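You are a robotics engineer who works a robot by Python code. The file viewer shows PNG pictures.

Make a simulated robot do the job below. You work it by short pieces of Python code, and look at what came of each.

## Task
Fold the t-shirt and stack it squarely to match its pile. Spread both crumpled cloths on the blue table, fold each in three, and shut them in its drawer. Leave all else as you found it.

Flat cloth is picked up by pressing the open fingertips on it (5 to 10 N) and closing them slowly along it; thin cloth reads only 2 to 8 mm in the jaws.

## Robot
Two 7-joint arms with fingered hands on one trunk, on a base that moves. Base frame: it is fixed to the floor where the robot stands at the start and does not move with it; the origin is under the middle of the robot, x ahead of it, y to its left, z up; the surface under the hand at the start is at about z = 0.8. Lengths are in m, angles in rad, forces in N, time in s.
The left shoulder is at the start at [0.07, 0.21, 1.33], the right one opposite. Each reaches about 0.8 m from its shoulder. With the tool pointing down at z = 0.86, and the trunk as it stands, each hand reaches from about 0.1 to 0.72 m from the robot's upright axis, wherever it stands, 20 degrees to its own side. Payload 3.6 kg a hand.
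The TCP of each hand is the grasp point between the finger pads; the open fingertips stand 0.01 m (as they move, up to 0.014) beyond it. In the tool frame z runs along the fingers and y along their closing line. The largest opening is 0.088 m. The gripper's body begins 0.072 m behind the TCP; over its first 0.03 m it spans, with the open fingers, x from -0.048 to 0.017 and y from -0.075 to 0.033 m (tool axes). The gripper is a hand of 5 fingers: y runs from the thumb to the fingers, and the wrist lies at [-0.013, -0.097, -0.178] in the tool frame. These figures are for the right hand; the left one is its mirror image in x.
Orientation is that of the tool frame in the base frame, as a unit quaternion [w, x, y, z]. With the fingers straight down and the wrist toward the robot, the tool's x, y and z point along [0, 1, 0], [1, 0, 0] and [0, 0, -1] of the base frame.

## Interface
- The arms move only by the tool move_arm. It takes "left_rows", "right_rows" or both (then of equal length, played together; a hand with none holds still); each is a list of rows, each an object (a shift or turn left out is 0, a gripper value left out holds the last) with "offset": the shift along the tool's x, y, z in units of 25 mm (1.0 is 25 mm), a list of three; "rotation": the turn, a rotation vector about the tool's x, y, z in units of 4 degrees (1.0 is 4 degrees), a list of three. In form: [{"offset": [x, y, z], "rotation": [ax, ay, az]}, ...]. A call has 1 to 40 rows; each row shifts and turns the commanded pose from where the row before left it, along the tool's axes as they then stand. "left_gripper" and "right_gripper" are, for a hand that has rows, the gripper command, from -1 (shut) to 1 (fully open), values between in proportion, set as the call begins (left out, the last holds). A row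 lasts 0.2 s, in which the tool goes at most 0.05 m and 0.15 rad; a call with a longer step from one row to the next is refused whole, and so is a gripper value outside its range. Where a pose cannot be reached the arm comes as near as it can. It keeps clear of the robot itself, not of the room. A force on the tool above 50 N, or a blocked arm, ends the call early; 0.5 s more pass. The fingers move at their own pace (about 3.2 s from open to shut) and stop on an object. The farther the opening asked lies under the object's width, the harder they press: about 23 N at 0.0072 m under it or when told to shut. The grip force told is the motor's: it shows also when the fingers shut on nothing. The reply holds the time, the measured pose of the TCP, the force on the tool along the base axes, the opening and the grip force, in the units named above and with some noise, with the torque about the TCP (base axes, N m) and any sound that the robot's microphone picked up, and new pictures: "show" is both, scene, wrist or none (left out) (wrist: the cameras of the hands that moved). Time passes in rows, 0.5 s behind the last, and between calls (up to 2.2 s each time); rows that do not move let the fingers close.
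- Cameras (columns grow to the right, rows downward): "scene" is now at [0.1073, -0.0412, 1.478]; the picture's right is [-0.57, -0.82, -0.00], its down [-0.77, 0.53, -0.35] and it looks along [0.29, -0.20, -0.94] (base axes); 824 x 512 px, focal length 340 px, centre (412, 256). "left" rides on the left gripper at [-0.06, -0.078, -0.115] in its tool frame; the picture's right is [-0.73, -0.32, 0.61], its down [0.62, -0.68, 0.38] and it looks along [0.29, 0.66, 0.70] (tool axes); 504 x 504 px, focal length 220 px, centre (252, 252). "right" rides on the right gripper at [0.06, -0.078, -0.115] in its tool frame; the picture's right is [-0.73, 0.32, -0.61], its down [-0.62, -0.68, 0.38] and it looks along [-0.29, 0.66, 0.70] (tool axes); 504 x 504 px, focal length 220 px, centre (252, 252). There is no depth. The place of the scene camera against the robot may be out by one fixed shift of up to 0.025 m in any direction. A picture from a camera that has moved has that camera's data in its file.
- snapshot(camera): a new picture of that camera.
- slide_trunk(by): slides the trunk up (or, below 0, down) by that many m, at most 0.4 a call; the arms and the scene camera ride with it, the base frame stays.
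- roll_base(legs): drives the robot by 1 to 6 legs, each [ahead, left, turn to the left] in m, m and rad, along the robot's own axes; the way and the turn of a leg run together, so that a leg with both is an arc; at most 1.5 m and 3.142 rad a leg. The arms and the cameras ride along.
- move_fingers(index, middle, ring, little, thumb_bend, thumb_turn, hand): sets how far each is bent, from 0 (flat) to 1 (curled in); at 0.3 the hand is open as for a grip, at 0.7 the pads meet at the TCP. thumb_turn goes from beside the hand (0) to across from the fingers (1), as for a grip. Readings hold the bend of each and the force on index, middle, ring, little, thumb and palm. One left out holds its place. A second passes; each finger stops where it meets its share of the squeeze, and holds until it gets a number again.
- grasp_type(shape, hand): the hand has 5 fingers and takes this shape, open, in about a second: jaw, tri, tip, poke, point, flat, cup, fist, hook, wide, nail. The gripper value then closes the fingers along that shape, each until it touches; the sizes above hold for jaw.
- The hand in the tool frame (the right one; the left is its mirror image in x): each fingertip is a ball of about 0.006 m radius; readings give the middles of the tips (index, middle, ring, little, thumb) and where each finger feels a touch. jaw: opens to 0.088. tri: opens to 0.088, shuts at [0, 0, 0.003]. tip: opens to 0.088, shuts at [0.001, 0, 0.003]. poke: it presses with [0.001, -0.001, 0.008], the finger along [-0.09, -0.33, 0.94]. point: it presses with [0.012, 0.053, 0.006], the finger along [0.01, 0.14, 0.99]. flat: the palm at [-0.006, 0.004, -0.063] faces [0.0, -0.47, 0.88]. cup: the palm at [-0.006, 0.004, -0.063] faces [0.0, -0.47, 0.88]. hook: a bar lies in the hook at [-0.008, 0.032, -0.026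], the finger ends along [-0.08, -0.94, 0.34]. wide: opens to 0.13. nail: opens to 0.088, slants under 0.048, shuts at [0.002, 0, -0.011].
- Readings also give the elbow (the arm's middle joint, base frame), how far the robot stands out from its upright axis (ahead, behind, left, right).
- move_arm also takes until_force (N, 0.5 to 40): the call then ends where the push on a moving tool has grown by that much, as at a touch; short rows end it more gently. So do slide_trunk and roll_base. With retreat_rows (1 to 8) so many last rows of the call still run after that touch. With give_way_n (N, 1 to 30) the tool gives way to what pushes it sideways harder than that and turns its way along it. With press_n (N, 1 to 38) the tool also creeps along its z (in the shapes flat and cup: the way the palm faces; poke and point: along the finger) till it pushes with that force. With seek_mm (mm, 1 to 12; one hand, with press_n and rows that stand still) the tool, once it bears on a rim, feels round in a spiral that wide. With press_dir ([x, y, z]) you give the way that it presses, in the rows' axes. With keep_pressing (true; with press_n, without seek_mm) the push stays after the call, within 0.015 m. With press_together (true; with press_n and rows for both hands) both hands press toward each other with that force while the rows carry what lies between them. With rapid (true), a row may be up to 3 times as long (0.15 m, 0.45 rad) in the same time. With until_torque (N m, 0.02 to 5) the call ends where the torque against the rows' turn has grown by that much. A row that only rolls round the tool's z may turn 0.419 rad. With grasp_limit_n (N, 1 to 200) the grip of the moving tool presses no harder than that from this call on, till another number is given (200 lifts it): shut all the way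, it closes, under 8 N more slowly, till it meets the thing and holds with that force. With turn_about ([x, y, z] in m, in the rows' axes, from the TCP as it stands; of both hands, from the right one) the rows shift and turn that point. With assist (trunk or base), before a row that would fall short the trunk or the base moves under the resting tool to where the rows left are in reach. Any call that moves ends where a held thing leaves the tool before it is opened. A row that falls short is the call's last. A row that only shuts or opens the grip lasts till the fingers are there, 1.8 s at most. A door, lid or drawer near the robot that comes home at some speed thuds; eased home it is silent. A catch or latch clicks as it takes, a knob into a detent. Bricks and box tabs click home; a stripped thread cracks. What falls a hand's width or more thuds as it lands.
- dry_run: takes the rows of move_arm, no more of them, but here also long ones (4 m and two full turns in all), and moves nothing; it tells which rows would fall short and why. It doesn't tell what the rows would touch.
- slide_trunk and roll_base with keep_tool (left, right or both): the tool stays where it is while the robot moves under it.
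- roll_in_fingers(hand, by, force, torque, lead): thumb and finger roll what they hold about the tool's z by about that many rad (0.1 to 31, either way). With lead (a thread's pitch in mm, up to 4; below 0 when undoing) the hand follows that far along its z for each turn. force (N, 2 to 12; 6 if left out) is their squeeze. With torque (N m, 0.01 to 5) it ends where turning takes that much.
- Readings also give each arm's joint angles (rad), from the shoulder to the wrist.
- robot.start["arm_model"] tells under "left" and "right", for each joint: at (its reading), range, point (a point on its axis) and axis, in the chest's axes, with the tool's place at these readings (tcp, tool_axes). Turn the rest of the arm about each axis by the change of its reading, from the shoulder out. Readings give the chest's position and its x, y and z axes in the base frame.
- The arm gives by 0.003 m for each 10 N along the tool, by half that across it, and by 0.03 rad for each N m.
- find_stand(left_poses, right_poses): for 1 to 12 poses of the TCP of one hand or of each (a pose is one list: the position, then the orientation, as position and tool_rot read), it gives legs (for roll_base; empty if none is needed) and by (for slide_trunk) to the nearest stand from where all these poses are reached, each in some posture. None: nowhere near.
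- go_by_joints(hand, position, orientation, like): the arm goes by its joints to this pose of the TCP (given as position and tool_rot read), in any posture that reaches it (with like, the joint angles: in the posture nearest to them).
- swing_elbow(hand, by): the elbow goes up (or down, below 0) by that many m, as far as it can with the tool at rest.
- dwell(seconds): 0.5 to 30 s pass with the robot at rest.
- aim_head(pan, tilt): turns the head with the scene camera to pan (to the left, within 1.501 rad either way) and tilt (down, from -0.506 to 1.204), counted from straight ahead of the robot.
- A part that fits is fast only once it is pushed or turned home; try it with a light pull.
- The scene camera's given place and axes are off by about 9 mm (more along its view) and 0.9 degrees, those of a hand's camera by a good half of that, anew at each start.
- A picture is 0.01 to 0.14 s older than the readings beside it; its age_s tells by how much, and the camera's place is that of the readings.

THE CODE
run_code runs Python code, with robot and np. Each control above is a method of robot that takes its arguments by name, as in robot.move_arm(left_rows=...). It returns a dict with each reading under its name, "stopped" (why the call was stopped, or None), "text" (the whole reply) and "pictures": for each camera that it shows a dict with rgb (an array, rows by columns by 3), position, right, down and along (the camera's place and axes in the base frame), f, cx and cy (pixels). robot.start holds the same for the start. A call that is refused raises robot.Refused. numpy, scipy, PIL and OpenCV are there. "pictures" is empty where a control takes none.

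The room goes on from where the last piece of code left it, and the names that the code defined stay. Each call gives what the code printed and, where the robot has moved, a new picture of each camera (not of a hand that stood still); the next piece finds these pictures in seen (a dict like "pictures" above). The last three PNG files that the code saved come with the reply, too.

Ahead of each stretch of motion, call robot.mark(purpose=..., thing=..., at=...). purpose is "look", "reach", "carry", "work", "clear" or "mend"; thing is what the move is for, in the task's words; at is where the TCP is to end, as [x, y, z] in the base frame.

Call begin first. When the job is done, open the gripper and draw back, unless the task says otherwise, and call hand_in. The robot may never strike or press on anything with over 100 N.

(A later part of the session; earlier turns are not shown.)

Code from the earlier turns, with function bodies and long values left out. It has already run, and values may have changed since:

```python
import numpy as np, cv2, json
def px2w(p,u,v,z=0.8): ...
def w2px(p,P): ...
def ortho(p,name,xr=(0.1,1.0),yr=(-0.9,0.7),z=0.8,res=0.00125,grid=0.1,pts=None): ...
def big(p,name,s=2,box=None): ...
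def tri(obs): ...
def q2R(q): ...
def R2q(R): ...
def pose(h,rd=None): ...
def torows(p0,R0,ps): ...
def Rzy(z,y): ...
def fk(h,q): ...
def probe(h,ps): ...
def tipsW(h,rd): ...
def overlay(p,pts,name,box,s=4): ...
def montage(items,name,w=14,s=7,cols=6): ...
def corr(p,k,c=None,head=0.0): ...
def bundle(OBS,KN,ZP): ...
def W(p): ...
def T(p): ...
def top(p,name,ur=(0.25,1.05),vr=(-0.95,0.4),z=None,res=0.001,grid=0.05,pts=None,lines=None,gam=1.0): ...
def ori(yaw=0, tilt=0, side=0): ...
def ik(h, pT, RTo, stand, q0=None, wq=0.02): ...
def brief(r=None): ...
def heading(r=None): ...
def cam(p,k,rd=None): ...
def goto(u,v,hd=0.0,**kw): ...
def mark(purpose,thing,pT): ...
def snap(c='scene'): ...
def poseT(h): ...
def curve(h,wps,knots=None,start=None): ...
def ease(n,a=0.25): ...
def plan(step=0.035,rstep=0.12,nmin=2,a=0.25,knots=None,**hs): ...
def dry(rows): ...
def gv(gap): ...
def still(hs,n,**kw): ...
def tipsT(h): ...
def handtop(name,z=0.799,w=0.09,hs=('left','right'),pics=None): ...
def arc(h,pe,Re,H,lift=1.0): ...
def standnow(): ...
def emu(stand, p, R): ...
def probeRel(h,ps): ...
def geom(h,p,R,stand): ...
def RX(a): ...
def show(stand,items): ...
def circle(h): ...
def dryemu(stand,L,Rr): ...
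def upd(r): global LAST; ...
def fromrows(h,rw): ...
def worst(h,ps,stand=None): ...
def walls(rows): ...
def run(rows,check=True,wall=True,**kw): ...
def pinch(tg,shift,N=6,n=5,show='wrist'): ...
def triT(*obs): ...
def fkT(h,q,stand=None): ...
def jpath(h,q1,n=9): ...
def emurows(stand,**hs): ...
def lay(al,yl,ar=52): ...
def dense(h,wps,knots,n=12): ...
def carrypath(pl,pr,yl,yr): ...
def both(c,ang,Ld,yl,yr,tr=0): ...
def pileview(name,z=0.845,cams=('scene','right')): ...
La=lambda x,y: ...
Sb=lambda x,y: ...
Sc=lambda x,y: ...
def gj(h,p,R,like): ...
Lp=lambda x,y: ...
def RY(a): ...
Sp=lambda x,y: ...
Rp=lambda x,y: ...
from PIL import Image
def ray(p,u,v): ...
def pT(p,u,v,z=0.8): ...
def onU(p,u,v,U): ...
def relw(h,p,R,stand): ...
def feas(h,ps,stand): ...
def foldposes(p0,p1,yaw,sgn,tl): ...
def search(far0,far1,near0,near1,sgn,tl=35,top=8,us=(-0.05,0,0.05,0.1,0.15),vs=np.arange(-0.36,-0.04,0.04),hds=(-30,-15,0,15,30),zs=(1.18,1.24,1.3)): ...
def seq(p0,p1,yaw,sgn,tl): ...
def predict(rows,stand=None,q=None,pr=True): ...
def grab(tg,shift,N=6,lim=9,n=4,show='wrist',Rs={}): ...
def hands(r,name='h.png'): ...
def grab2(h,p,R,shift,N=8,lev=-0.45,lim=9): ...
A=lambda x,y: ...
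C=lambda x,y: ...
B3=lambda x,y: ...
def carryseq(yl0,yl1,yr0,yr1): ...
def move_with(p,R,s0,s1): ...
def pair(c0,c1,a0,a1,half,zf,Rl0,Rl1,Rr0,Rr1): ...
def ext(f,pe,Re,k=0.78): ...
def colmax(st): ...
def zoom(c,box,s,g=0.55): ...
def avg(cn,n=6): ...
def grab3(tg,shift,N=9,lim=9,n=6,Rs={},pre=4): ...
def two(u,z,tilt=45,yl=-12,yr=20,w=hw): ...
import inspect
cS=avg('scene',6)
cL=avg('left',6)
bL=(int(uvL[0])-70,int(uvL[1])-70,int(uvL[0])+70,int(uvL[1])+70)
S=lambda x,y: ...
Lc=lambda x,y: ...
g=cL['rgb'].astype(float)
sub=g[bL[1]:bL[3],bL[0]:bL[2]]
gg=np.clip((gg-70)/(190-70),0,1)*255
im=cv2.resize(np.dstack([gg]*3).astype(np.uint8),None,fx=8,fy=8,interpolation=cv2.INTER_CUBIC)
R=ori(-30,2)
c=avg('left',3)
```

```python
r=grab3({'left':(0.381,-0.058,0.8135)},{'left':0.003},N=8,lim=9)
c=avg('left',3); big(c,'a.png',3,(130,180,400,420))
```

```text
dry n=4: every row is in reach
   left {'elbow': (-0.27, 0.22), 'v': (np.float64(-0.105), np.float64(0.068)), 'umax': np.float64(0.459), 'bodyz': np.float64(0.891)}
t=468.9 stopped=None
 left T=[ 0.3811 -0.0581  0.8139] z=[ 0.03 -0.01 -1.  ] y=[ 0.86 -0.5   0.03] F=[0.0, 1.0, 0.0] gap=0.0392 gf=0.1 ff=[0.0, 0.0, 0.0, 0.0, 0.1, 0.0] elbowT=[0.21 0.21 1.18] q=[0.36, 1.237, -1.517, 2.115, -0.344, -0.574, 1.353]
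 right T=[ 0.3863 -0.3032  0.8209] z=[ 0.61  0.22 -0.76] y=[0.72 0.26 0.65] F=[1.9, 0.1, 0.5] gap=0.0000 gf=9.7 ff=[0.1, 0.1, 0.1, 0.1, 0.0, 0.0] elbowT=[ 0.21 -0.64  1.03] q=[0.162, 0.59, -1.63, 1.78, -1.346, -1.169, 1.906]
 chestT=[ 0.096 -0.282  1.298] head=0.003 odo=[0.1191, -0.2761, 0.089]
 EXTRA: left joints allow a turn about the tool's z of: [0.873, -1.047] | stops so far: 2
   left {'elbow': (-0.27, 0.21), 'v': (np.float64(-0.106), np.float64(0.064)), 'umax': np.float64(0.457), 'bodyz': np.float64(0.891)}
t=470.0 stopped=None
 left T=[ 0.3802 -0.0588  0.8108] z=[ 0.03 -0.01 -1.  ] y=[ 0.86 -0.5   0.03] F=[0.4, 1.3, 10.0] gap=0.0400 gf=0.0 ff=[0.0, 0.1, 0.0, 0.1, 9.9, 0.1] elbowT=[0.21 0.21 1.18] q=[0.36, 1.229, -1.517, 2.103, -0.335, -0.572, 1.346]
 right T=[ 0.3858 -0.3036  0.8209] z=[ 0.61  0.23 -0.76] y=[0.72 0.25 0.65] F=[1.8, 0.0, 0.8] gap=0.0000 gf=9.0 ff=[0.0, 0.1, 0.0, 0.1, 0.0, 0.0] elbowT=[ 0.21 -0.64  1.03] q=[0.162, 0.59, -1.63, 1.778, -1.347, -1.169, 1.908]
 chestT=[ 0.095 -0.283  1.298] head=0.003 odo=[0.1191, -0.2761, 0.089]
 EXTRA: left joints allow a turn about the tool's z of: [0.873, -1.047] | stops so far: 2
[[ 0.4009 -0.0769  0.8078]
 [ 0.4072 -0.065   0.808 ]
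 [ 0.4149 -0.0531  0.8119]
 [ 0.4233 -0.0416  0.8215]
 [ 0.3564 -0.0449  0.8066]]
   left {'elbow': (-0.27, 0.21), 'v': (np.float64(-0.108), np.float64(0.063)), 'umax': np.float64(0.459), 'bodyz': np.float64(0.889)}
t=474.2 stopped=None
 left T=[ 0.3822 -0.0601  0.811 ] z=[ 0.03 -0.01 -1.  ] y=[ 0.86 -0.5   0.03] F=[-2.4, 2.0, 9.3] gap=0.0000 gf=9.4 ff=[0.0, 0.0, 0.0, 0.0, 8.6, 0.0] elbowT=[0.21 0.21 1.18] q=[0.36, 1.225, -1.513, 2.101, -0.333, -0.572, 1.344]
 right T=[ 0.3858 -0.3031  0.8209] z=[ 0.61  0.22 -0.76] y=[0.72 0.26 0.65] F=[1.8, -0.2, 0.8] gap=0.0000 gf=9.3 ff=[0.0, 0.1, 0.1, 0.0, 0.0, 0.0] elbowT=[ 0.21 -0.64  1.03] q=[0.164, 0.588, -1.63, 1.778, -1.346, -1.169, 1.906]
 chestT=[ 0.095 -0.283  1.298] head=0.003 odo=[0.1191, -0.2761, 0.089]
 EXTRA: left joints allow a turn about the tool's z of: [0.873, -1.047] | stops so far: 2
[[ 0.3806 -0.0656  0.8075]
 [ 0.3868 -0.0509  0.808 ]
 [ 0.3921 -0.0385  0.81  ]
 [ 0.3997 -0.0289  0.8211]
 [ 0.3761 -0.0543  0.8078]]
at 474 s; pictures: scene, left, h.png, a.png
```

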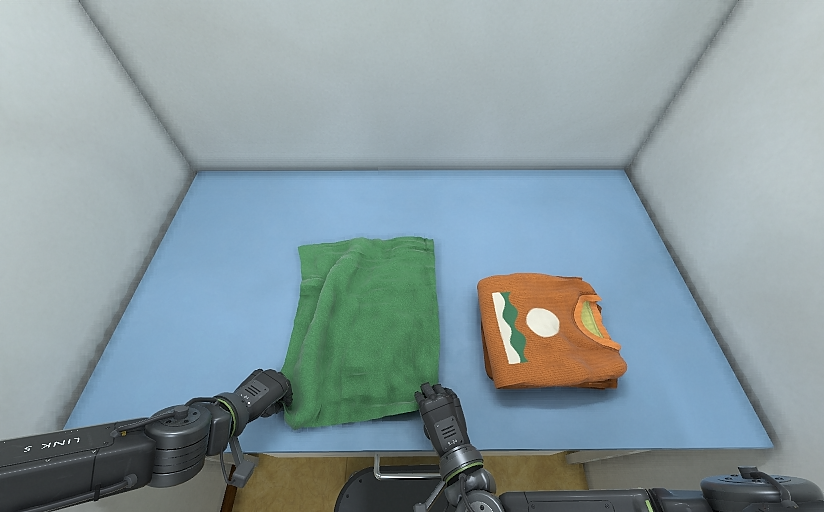

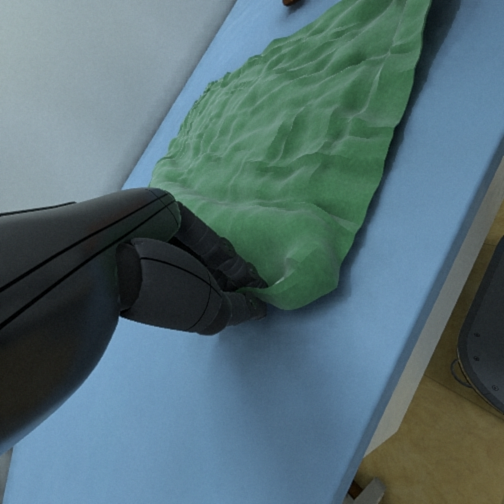

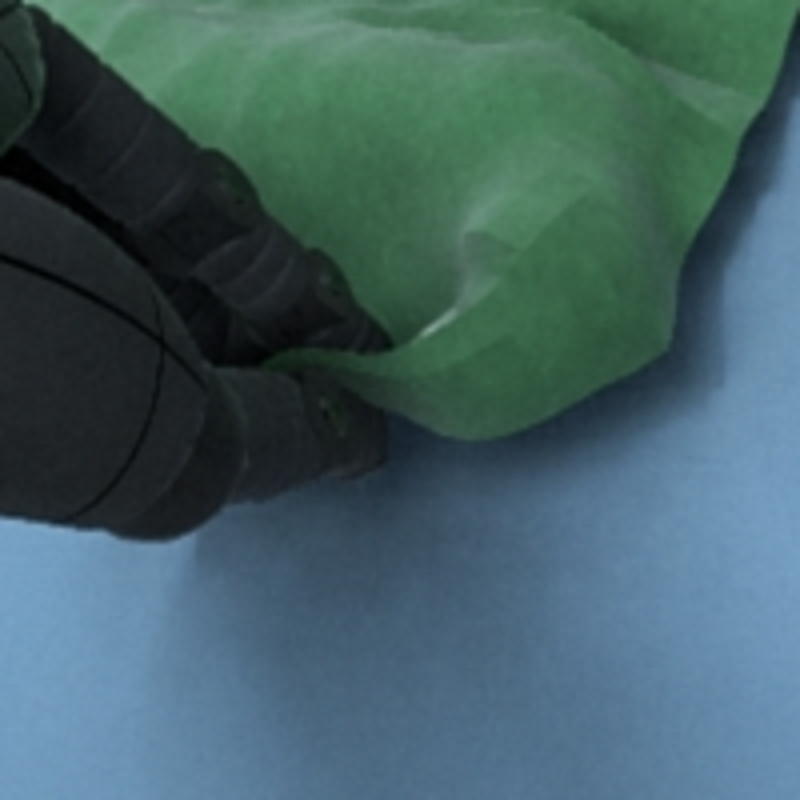

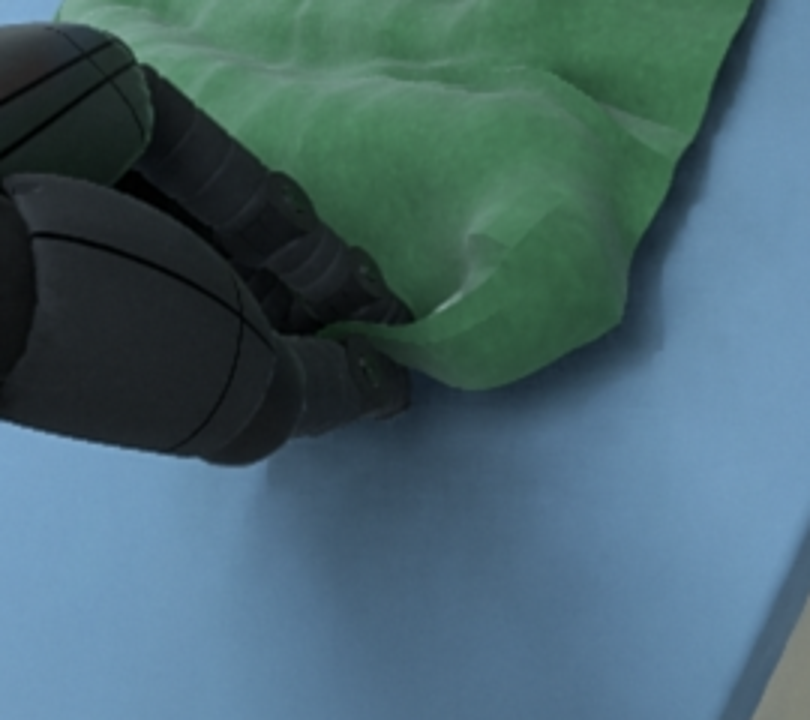

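```python
mark('work','green cloth, spread',(0.368,-0.022,0.835))
run(plan(left=[((0.380,-0.052,0.835),ori(-28,10)),((0.368,-0.022,0.838),ori(-20,30))],step=0.012),show='wrist')
cS=avg('scene',4); top(cS,'a.png',ur=(0.28,0.85),vr=(-0.45,0.2),z=0.802,res=0.0007,grid=0.05,gam=0.7)
```

```text
dry n=9: every row is in reach
   left {'elbow': (-0.27, 0.22), 'v': (np.float64(-0.106), np.float64(0.109)), 'umax': np.float64(0.458), 'bodyz': np.float64(0.87)}
t=476.6 stopped=None
 left T=[ 0.3689 -0.0227  0.835 ] z=[ 0.47 -0.18 -0.86] y=[ 0.81 -0.29  0.51] F=[2.0, -1.7, 0.0] gap=0.0000 gf=8.9 ff=[0.1, 0.0, 0.0, 0.0, 0.0, 0.1] elbowT=[0.16 0.21 1.18] q=[-0.059, 1.267, -1.351, 1.963, -1.525, -0.887, 2.379]
 right T=[ 0.3862 -0.302   0.8208] z=[ 0.61  0.23 -0.76] y=[0.72 0.25 0.65] F=[1.1, 3.2, 1.3] gap=0.0000 gf=8.8 ff=[0.0, 0.0, 0.0, 0.0, 0.0, 0.0] elbowT=[ 0.21 -0.64  1.03] q=[0.162, 0.586, -1.63, 1.777, -1.346, -1.168, 1.906]
 chestT=[ 0.096 -0.282  1.298] head=0.003 odo=[0.1191, -0.2761, 0.089]
 EXTRA: left joints allow a turn about the tool's z of: [1.222, -2.269] | stops so far: 2
at 477 s; pictures: scene, left, a.png
```

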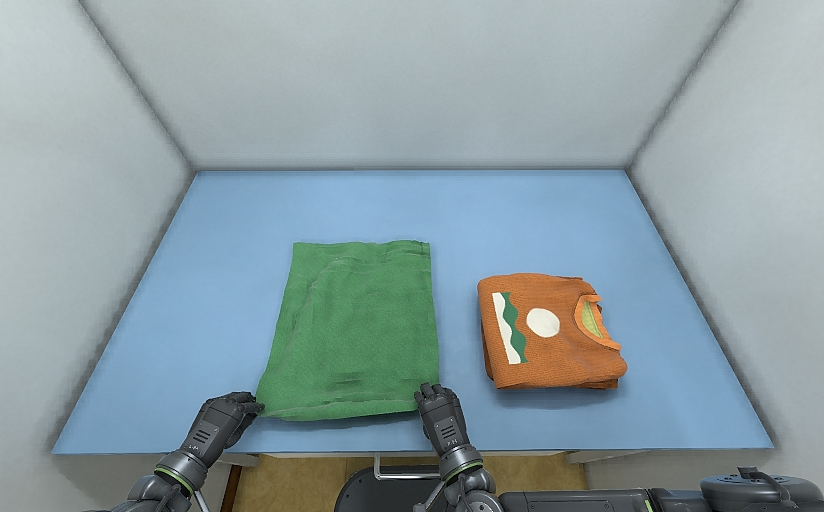

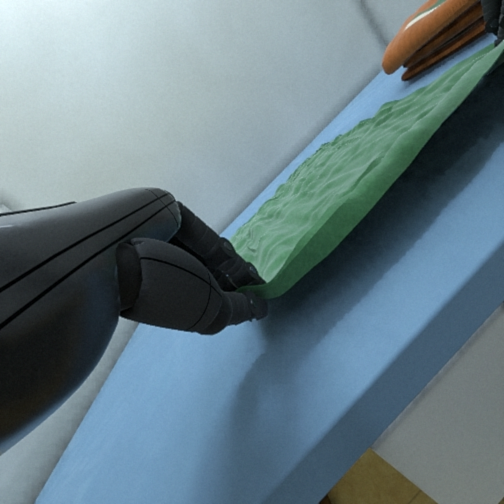

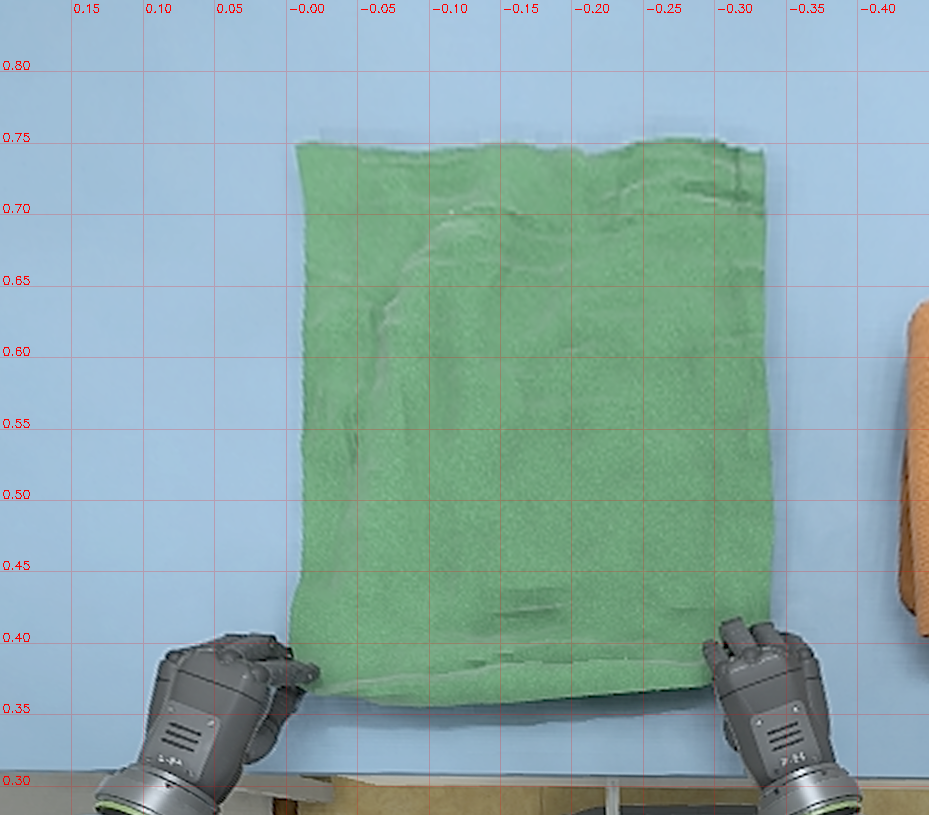

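```python
cL=avg('left',3);cR=avg('right',3)
Image.fromarray(np.hstack([zoom(cL,(130,130,430,400),3,0.6),zoom(cR,(74,130,374,400),3,0.6)])).save('a.png')
print(tipsT('left').round(3));print(tipsT('right').round(3))
big(cR,'b.png',2)
```

```text
[[ 0.37  -0.029  0.833]
 [ 0.372 -0.014  0.832]
 [ 0.376  0.     0.833]
 [ 0.376  0.013  0.843]
 [ 0.364 -0.02   0.828]]
[[ 0.39  -0.295  0.82 ]
 [ 0.393 -0.309  0.82 ]
 [ 0.393 -0.324  0.818]
 [ 0.392 -0.338  0.828]
 [ 0.382 -0.303  0.812]]
at 477 s; pictures: a.png, b.png
```

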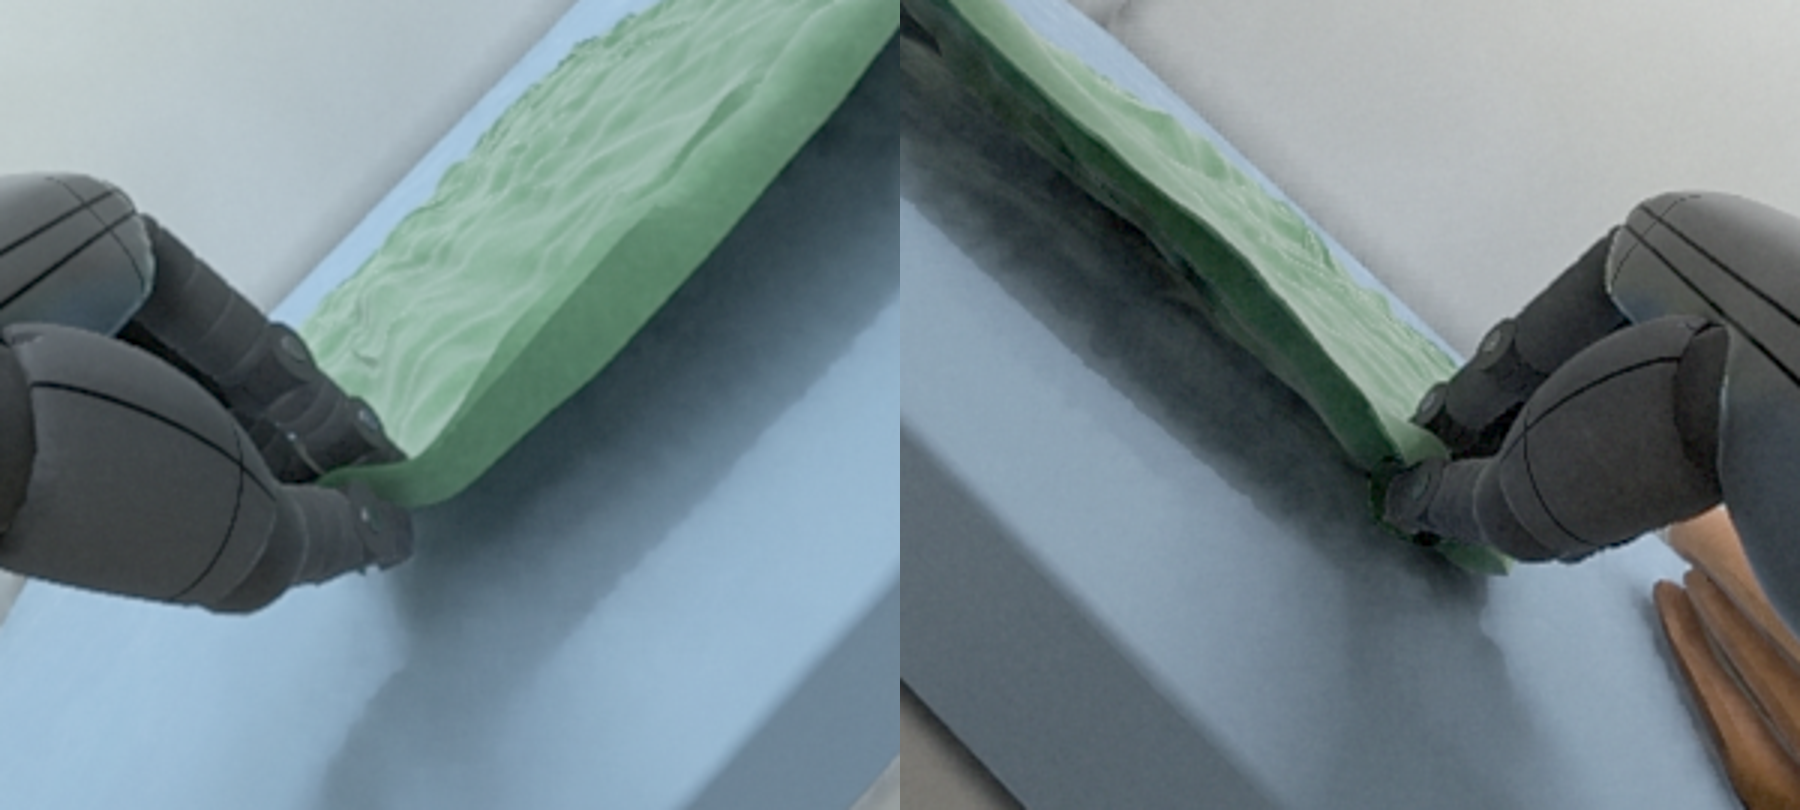

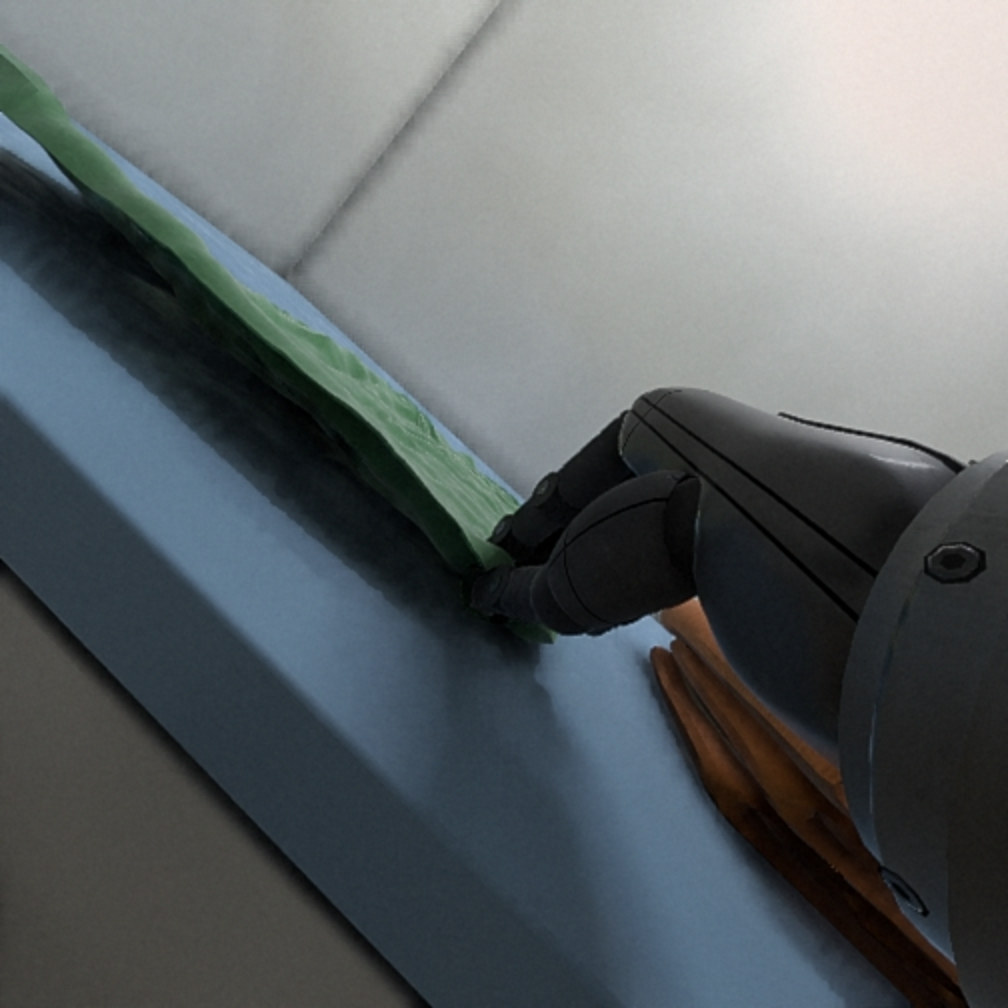

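```python
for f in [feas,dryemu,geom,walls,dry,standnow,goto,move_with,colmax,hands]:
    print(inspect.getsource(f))
for yl,yr in [(0,0),(-8,8)]:
    L=[((0.35,-0.015,0.85),ori(-20,30)),((0.5,-0.03,0.92),ori(-10,15)),((0.735,-0.04,0.86),ori(yl,3)),((0.742,-0.04,0.811),ori(yl,3))]
    Rr=[((0.36,-0.31,0.85),ori(20,35)),((0.5,-0.30,0.92),ori(10,15)),((0.735,-0.30,0.86),ori(yr,3)),((0.742,-0.30,0.811),ori(yr,3))]
    rows=plan(left=L,right=Rr,step=0.045)
    print(dry(rows),walls(rows));predict(rows)
```

```text
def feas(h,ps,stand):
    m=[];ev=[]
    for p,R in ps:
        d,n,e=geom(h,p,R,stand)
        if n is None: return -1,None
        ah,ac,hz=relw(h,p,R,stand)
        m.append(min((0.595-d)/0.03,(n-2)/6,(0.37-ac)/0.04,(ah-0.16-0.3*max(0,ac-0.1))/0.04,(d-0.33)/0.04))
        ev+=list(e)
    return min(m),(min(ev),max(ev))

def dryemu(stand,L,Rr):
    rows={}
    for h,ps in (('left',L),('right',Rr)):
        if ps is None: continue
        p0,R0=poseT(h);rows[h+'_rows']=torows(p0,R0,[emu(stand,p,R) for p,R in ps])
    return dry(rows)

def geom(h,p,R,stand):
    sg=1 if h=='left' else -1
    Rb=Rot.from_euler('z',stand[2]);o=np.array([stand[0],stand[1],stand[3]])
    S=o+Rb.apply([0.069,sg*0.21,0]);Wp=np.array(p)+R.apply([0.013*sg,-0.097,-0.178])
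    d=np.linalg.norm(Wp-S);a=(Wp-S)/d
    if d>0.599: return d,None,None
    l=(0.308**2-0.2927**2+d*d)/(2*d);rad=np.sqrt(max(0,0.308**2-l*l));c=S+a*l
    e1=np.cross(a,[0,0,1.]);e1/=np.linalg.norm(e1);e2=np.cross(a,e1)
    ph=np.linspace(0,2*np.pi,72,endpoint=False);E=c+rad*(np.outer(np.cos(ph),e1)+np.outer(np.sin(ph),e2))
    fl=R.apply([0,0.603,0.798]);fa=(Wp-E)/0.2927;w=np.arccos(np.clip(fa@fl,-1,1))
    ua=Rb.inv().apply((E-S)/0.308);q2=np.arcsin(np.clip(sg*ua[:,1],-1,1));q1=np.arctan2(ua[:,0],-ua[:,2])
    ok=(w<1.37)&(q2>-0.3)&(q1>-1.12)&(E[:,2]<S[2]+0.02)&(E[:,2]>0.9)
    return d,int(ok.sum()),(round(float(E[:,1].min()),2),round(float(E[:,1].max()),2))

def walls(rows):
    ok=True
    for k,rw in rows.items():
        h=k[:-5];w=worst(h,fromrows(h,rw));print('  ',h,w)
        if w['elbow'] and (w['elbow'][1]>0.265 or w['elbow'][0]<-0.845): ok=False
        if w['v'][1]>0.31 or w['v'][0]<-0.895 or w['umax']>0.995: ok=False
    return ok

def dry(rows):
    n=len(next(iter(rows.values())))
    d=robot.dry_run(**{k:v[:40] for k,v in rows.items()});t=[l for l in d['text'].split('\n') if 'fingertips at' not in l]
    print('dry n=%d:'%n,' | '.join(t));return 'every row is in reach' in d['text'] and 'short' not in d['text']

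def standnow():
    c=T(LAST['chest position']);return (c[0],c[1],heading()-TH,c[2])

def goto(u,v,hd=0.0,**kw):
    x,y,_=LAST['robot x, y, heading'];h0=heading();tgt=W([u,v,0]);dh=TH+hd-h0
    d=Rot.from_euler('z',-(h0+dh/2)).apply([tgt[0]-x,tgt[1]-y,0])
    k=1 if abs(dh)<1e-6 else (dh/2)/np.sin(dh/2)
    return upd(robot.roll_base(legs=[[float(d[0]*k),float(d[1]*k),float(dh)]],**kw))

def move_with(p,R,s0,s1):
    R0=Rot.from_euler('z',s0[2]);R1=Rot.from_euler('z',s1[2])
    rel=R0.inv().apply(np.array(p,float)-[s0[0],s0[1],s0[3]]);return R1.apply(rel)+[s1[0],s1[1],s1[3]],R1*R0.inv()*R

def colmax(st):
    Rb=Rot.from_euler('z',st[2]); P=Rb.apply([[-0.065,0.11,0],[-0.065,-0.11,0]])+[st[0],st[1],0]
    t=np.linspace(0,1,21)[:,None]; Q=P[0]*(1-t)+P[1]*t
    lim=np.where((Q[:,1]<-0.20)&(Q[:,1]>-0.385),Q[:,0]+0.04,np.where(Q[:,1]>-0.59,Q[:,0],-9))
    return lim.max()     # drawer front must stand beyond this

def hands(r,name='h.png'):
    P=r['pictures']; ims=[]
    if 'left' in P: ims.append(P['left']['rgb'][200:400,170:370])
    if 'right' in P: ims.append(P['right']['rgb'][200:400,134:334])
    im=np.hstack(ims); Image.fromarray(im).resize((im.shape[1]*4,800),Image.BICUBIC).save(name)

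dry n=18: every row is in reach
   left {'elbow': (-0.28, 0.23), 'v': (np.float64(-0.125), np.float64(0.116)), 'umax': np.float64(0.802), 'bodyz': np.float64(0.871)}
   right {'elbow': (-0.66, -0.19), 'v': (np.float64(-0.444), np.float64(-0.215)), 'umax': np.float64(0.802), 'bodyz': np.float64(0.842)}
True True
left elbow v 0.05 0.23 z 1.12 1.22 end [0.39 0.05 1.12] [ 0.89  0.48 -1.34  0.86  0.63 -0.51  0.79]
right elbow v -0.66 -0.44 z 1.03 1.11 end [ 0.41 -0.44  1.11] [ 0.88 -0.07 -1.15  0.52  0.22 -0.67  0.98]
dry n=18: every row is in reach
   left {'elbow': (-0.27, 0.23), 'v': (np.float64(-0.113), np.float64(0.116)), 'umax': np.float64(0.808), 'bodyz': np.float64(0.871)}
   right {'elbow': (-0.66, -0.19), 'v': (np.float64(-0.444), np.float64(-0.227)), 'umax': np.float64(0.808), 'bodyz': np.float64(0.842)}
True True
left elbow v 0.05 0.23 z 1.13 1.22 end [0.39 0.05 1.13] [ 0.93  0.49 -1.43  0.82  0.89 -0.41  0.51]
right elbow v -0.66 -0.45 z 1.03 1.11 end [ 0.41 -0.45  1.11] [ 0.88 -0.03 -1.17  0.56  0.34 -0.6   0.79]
at 477 s; pictures: scene
```

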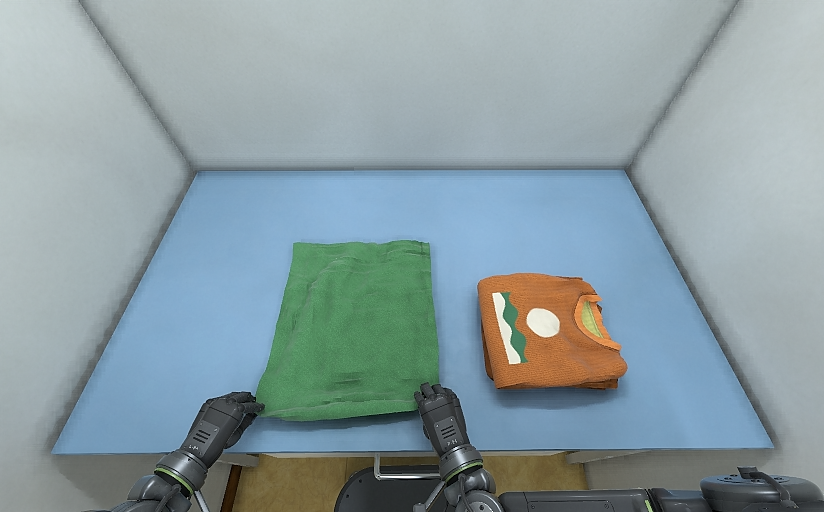

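```python
mark('work','green cloth, lay it down spread',(0.358,-0.025,0.822))
run(plan(left=[((0.358,-0.025,0.8225),ori(-20,36))],right=[((0.376,-0.303,0.822),None)],step=0.006,nmin=4))
mark('clear','green cloth',(0.325,-0.02,0.865))
up=[{'offset':[0,0.0,0]}]*4
still(['left','right'],4,left_gripper=gv(0.022),right_gripper=gv(0.022),show='wrist')
cL=avg('left',2);cR=avg('right',2)
Image.fromarray(np.hstack([zoom(cL,(130,130,430,400),3,0.6),zoom(cR,(74,130,374,400),3,0.6)])).save('a.png')
print(tipsT('left').round(3));print(tipsT('right').round(3))
```

```text
dry n=4: every row is in reach
   left {'elbow': (-0.23, 0.21), 'v': (np.float64(-0.062), np.float64(0.11)), 'umax': np.float64(0.432), 'bodyz': np.float64(0.843)}
   right {'elbow': (-0.64, -0.23), 'v': (np.float64(-0.44), np.float64(-0.267)), 'umax': np.float64(0.444), 'bodyz': np.float64(0.833)}
t=477.9 stopped=None
 left T=[ 0.3581 -0.0248  0.8226] z=[ 0.55 -0.19 -0.81] y=[ 0.76 -0.28  0.58] F=[1.7, -0.3, -0.2] gap=0.0000 gf=9.0 ff=[0.0, 0.1, 0.1, 0.0, 0.0, 0.1] elbowT=[0.16 0.2  1.16] q=[-0.094, 1.192, -1.372, 1.854, -1.662, -1.004, 2.454]
 right T=[ 0.3757 -0.303   0.8219] z=[ 0.61  0.23 -0.76] y=[0.72 0.25 0.65] F=[0.8, 1.8, 0.7] gap=0.0000 gf=8.7 ff=[0.0, 0.0, 0.0, 0.1, 0.0, 0.1] elbowT=[ 0.2  -0.64  1.03] q=[0.143, 0.592, -1.637, 1.789, -1.363, -1.183, 1.901]
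 chestT=[ 0.096 -0.282  1.298] head=0.003 odo=[0.1191, -0.2761, 0.089]
 EXTRA: left joints allow a turn about the tool's z of: [1.396, -2.618] | right joints allow a turn about the tool's z of: [1.92, -4.014] | stops so far: 2
t=480.1 stopped=None
 left T=[ 0.3582 -0.0238  0.8223] z=[ 0.55 -0.19 -0.81] y=[ 0.76 -0.28  0.58] F=[1.5, 1.6, 0.1] gap=0.0218 gf=0.1 ff=[0.0, 0.1, 0.0, 0.1, 0.0, 0.1] elbowT=[0.16 0.2  1.16] q=[-0.094, 1.194, -1.372, 1.852, -1.662, -1.002, 2.456]
 right T=[ 0.3758 -0.3033  0.8221] z=[ 0.61  0.22 -0.76] y=[0.72 0.26 0.65] F=[0.9, 0.1, 0.8] gap=0.0212 gf=0.0 ff=[0.0, 0.1, 0.1, 0.0, 0.0, 0.1] elbowT=[ 0.2  -0.64  1.03] q=[0.145, 0.593, -1.637, 1.789, -1.363, -1.185, 1.901]
 chestT=[ 0.096 -0.282  1.298] head=0.003 odo=[0.1191, -0.2761, 0.089]
 EXTRA: left joints allow a turn about the tool's z of: [1.396, -2.618] | right joints allow a turn about the tool's z of: [1.92, -4.014] | stops so far: 2
[[ 0.372 -0.034  0.829]
 [ 0.377 -0.02   0.829]
 [ 0.379 -0.007  0.832]
 [ 0.379  0.007  0.843]
 [ 0.345 -0.019  0.81 ]]
[[ 0.388 -0.294  0.831]
 [ 0.394 -0.306  0.83 ]
 [ 0.396 -0.32   0.832]
 [ 0.395 -0.334  0.842]
 [ 0.365 -0.307  0.808]]
at 480 s; pictures: scene, right, left, a.png
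```

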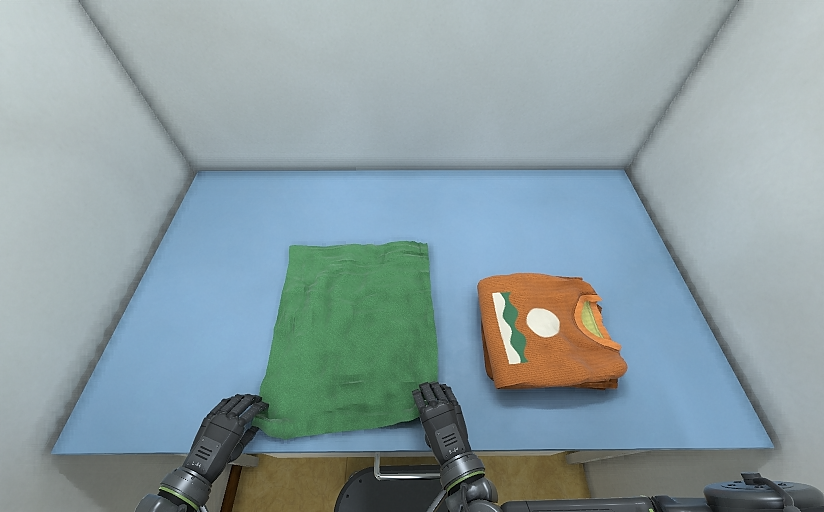

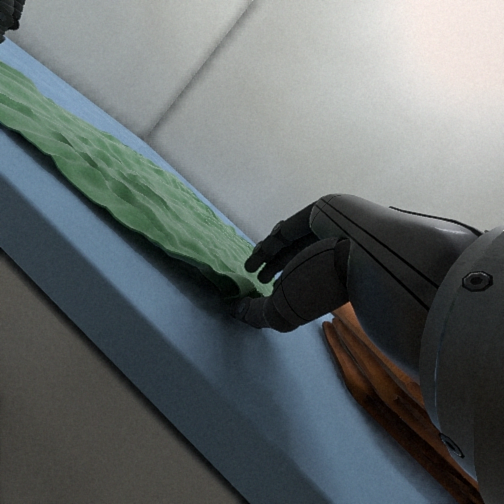

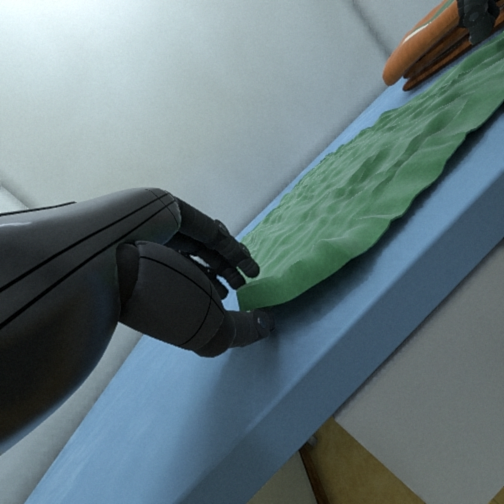

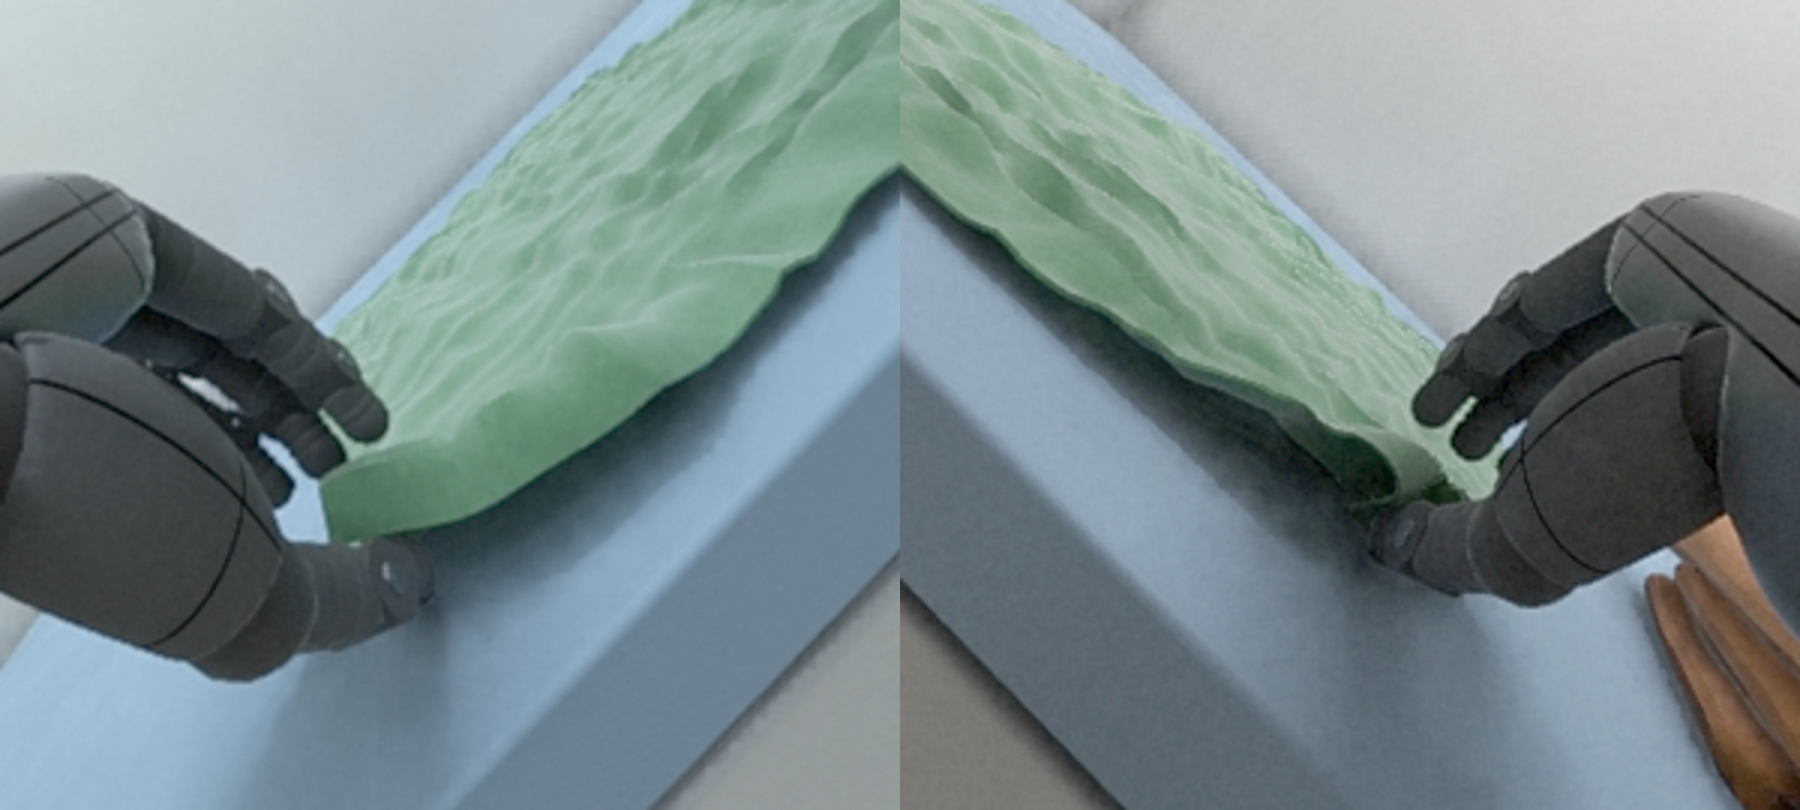

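```python
cS=avg('scene',5); top(cS,'a.png',ur=(0.28,0.85),vr=(-0.45,0.2),z=0.803,res=0.0007,grid=0.05,gam=0.7)
def gmask(c,ur=(0.28,0.9),vr=(-0.45,0.15),z=0.803,res=0.001):
    im=top(c,None,ur=ur,vr=vr,z=z,res=res,grid=0).astype(float)
    m=(im[...,1]-im[...,2]>12)&(im[...,1]-im[...,0]>15)
    us=np.arange(ur[1],ur[0],-res); vs=np.arange(vr[1],vr[0],-res)
    return m,us,vs
def outline(c,z=0.803,**kw):
    m,us,vs=gmask(c,z=z,**kw)
    for v in np.arange(0.0,-0.36,-0.03):
        j=np.argmin(abs(vs-v)); i=np.where(m[:,j])[0]
        if len(i): print('v %.2f: u %.3f..%.3f'%(v,us[i.max()],us[i.min()]))
    for u in np.arange(0.34,0.78,0.04):
        i=np.argmin(abs(us-u)); j=np.where(m[i])[0]
        if len(j): print('u %.2f: v %.3f..%.3f'%(u,vs[j.min()],vs[j.max()]))
    print('area',m.sum()*1e-6)
outline(cS)
```

```text
v -0.03: u 0.342..0.739
v -0.06: u 0.331..0.737
v -0.09: u 0.332..0.735
v -0.12: u 0.334..0.738
v -0.15: u 0.337..0.742
v -0.18: u 0.340..0.739
v -0.21: u 0.342..0.737
v -0.24: u 0.345..0.745
v -0.27: u 0.352..0.749
v -0.30: u 0.362..0.746
v -0.33: u 0.419..0.731
u 0.34: v -0.033..-0.188
u 0.38: v -0.031..-0.293
u 0.42: v -0.009..-0.335
u 0.46: v -0.013..-0.338
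u 0.50: v -0.011..-0.338
u 0.54: v -0.010..-0.336
u 0.58: v -0.009..-0.333
u 0.62: v -0.008..-0.331
u 0.66: v -0.009..-0.331
u 0.70: v -0.007..-0.331
u 0.74: v -0.005..-0.327
area 0.127326
at 480 s; pictures: a.png
```

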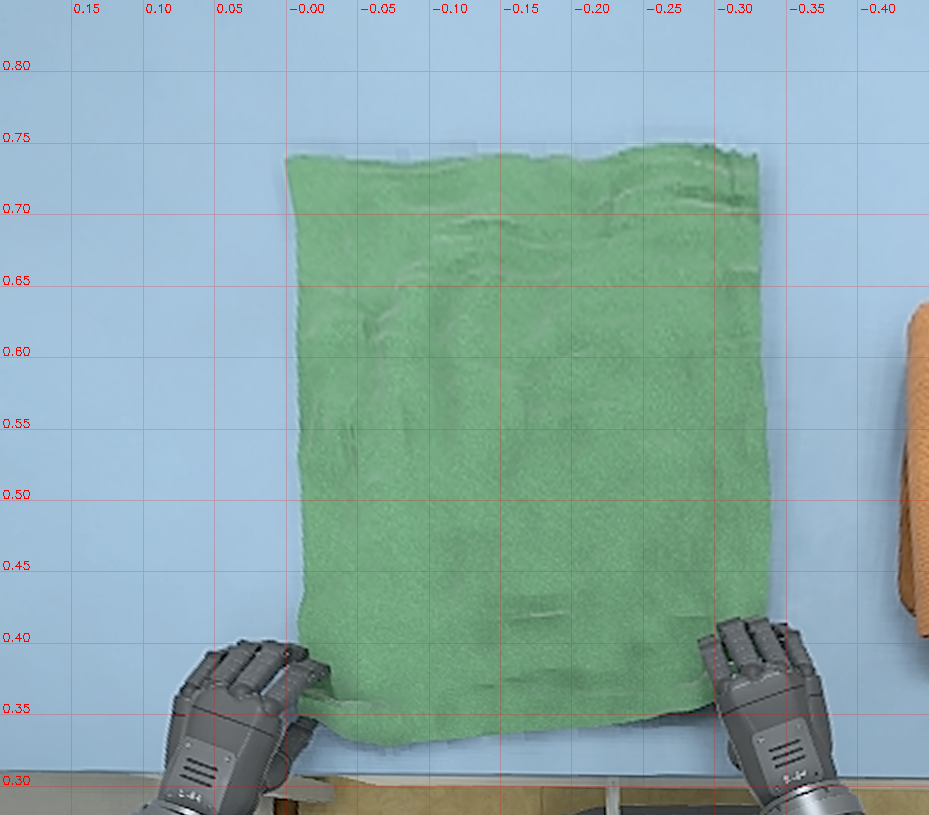

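```python
L=[((0.334,-0.016,0.824),None),((0.322,-0.014,0.845),ori(-20,32)),((0.345,-0.018,0.89),ori(-18,27)),((0.52,-0.028,0.915),ori(-10,14)),((0.70,-0.035,0.885),ori(0,4)),((0.727,-0.035,0.845),ori(0,2))]
Rr=[((0.350,-0.310,0.824),None),((0.336,-0.312,0.845),ori(20,35)),((0.355,-0.308,0.89),ori(18,29)),((0.53,-0.30,0.915),ori(10,14)),((0.708,-0.297,0.885),ori(0,4)),((0.735,-0.297,0.845),ori(0,2))]
kn=[0.1,0.18,0.3,0.58,0.86,1.0]
rows=plan(left=L,right=Rr,step=0.04,knots=kn,a=0.15)
print(dry(rows),walls(rows));o=predict(rows)
assert o['left'][0][:,1].max()<0.25
mark('reach','green cloth, far corners',(0.727,-0.035,0.811))
run(rows,left_gripper=gv(0.027),right_gripper=gv(0.027),show='wrist')
cS=avg('scene',4); top(cS,'a.png',ur=(0.28,0.85),vr=(-0.45,0.2),z=0.803,res=0.0007,grid=0.05,gam=0.7)
handtop('b.png',z=0.804,pics={'left':robot.snapshot(camera='left')['pictures']['left'],'right':robot.snapshot(camera='right')['pictures']['right']})
```

```text
dry n=22: every row is in reach
   left {'elbow': (-0.27, 0.23), 'v': (np.float64(-0.12), np.float64(0.119)), 'umax': np.float64(0.787), 'bodyz': np.float64(0.844)}
   right {'elbow': (-0.66, -0.19), 'v': (np.float64(-0.447), np.float64(-0.212)), 'umax': np.float64(0.795), 'bodyz': np.float64(0.835)}
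True True
left elbow v 0.08 0.23 z 1.13 1.23 end [0.38 0.08 1.13] [ 0.89  0.61 -1.3   1.11  0.61 -0.66  0.83]
right elbow v -0.66 -0.47 z 1.03 1.11 end [ 0.41 -0.47  1.11] [ 0.86  0.04 -1.13  0.81  0.23 -0.87  0.97]
dry n=22: every row is in reach
   left {'elbow': (-0.27, 0.23), 'v': (np.float64(-0.12), np.float64(0.119)), 'umax': np.float64(0.787), 'bodyz': np.float64(0.844)}
   right {'elbow': (-0.66, -0.19), 'v': (np.float64(-0.447), np.float64(-0.212)), 'umax': np.float64(0.795), 'bodyz': np.float64(0.835)}
t=485.8 stopped=None
 left T=[ 0.7273 -0.0339  0.8467] z=[ 0.04 -0.01 -1.  ] y=[1.   0.   0.04] F=[-0.3, 1.2, 0.0] gap=0.0254 gf=0.0 ff=[0.1, 0.1, 0.0, 0.0, 0.1, 0.1] elbowT=[0.37 0.09 1.13] q=[0.866, 0.628, -1.264, 1.14, 0.592, -0.665, 0.822]
 right T=[ 0.7353 -0.2954  0.8442] z=[ 0.03 -0.   -1.  ] y=[1.   0.   0.03] F=[0.7, 0.6, 1.8] gap=0.0259 gf=0.1 ff=[0.0, 0.0, 0.1, 0.0, 0.1, 0.1] elbowT=[ 0.39 -0.47  1.09] q=[0.78, -0.009, -0.925, 0.829, 0.091, -0.897, 0.864]
 chestT=[ 0.099 -0.282  1.298] head=0.003 odo=[0.1191, -0.2761, 0.089]
 EXTRA: left joints allow a turn about the tool's z of: [0.349, -1.396] | right joints allow a turn about the tool's z of: [0.524, -0.873] | stops so far: 2
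at 486 s; pictures: scene, right, left, a.png, b.png
```

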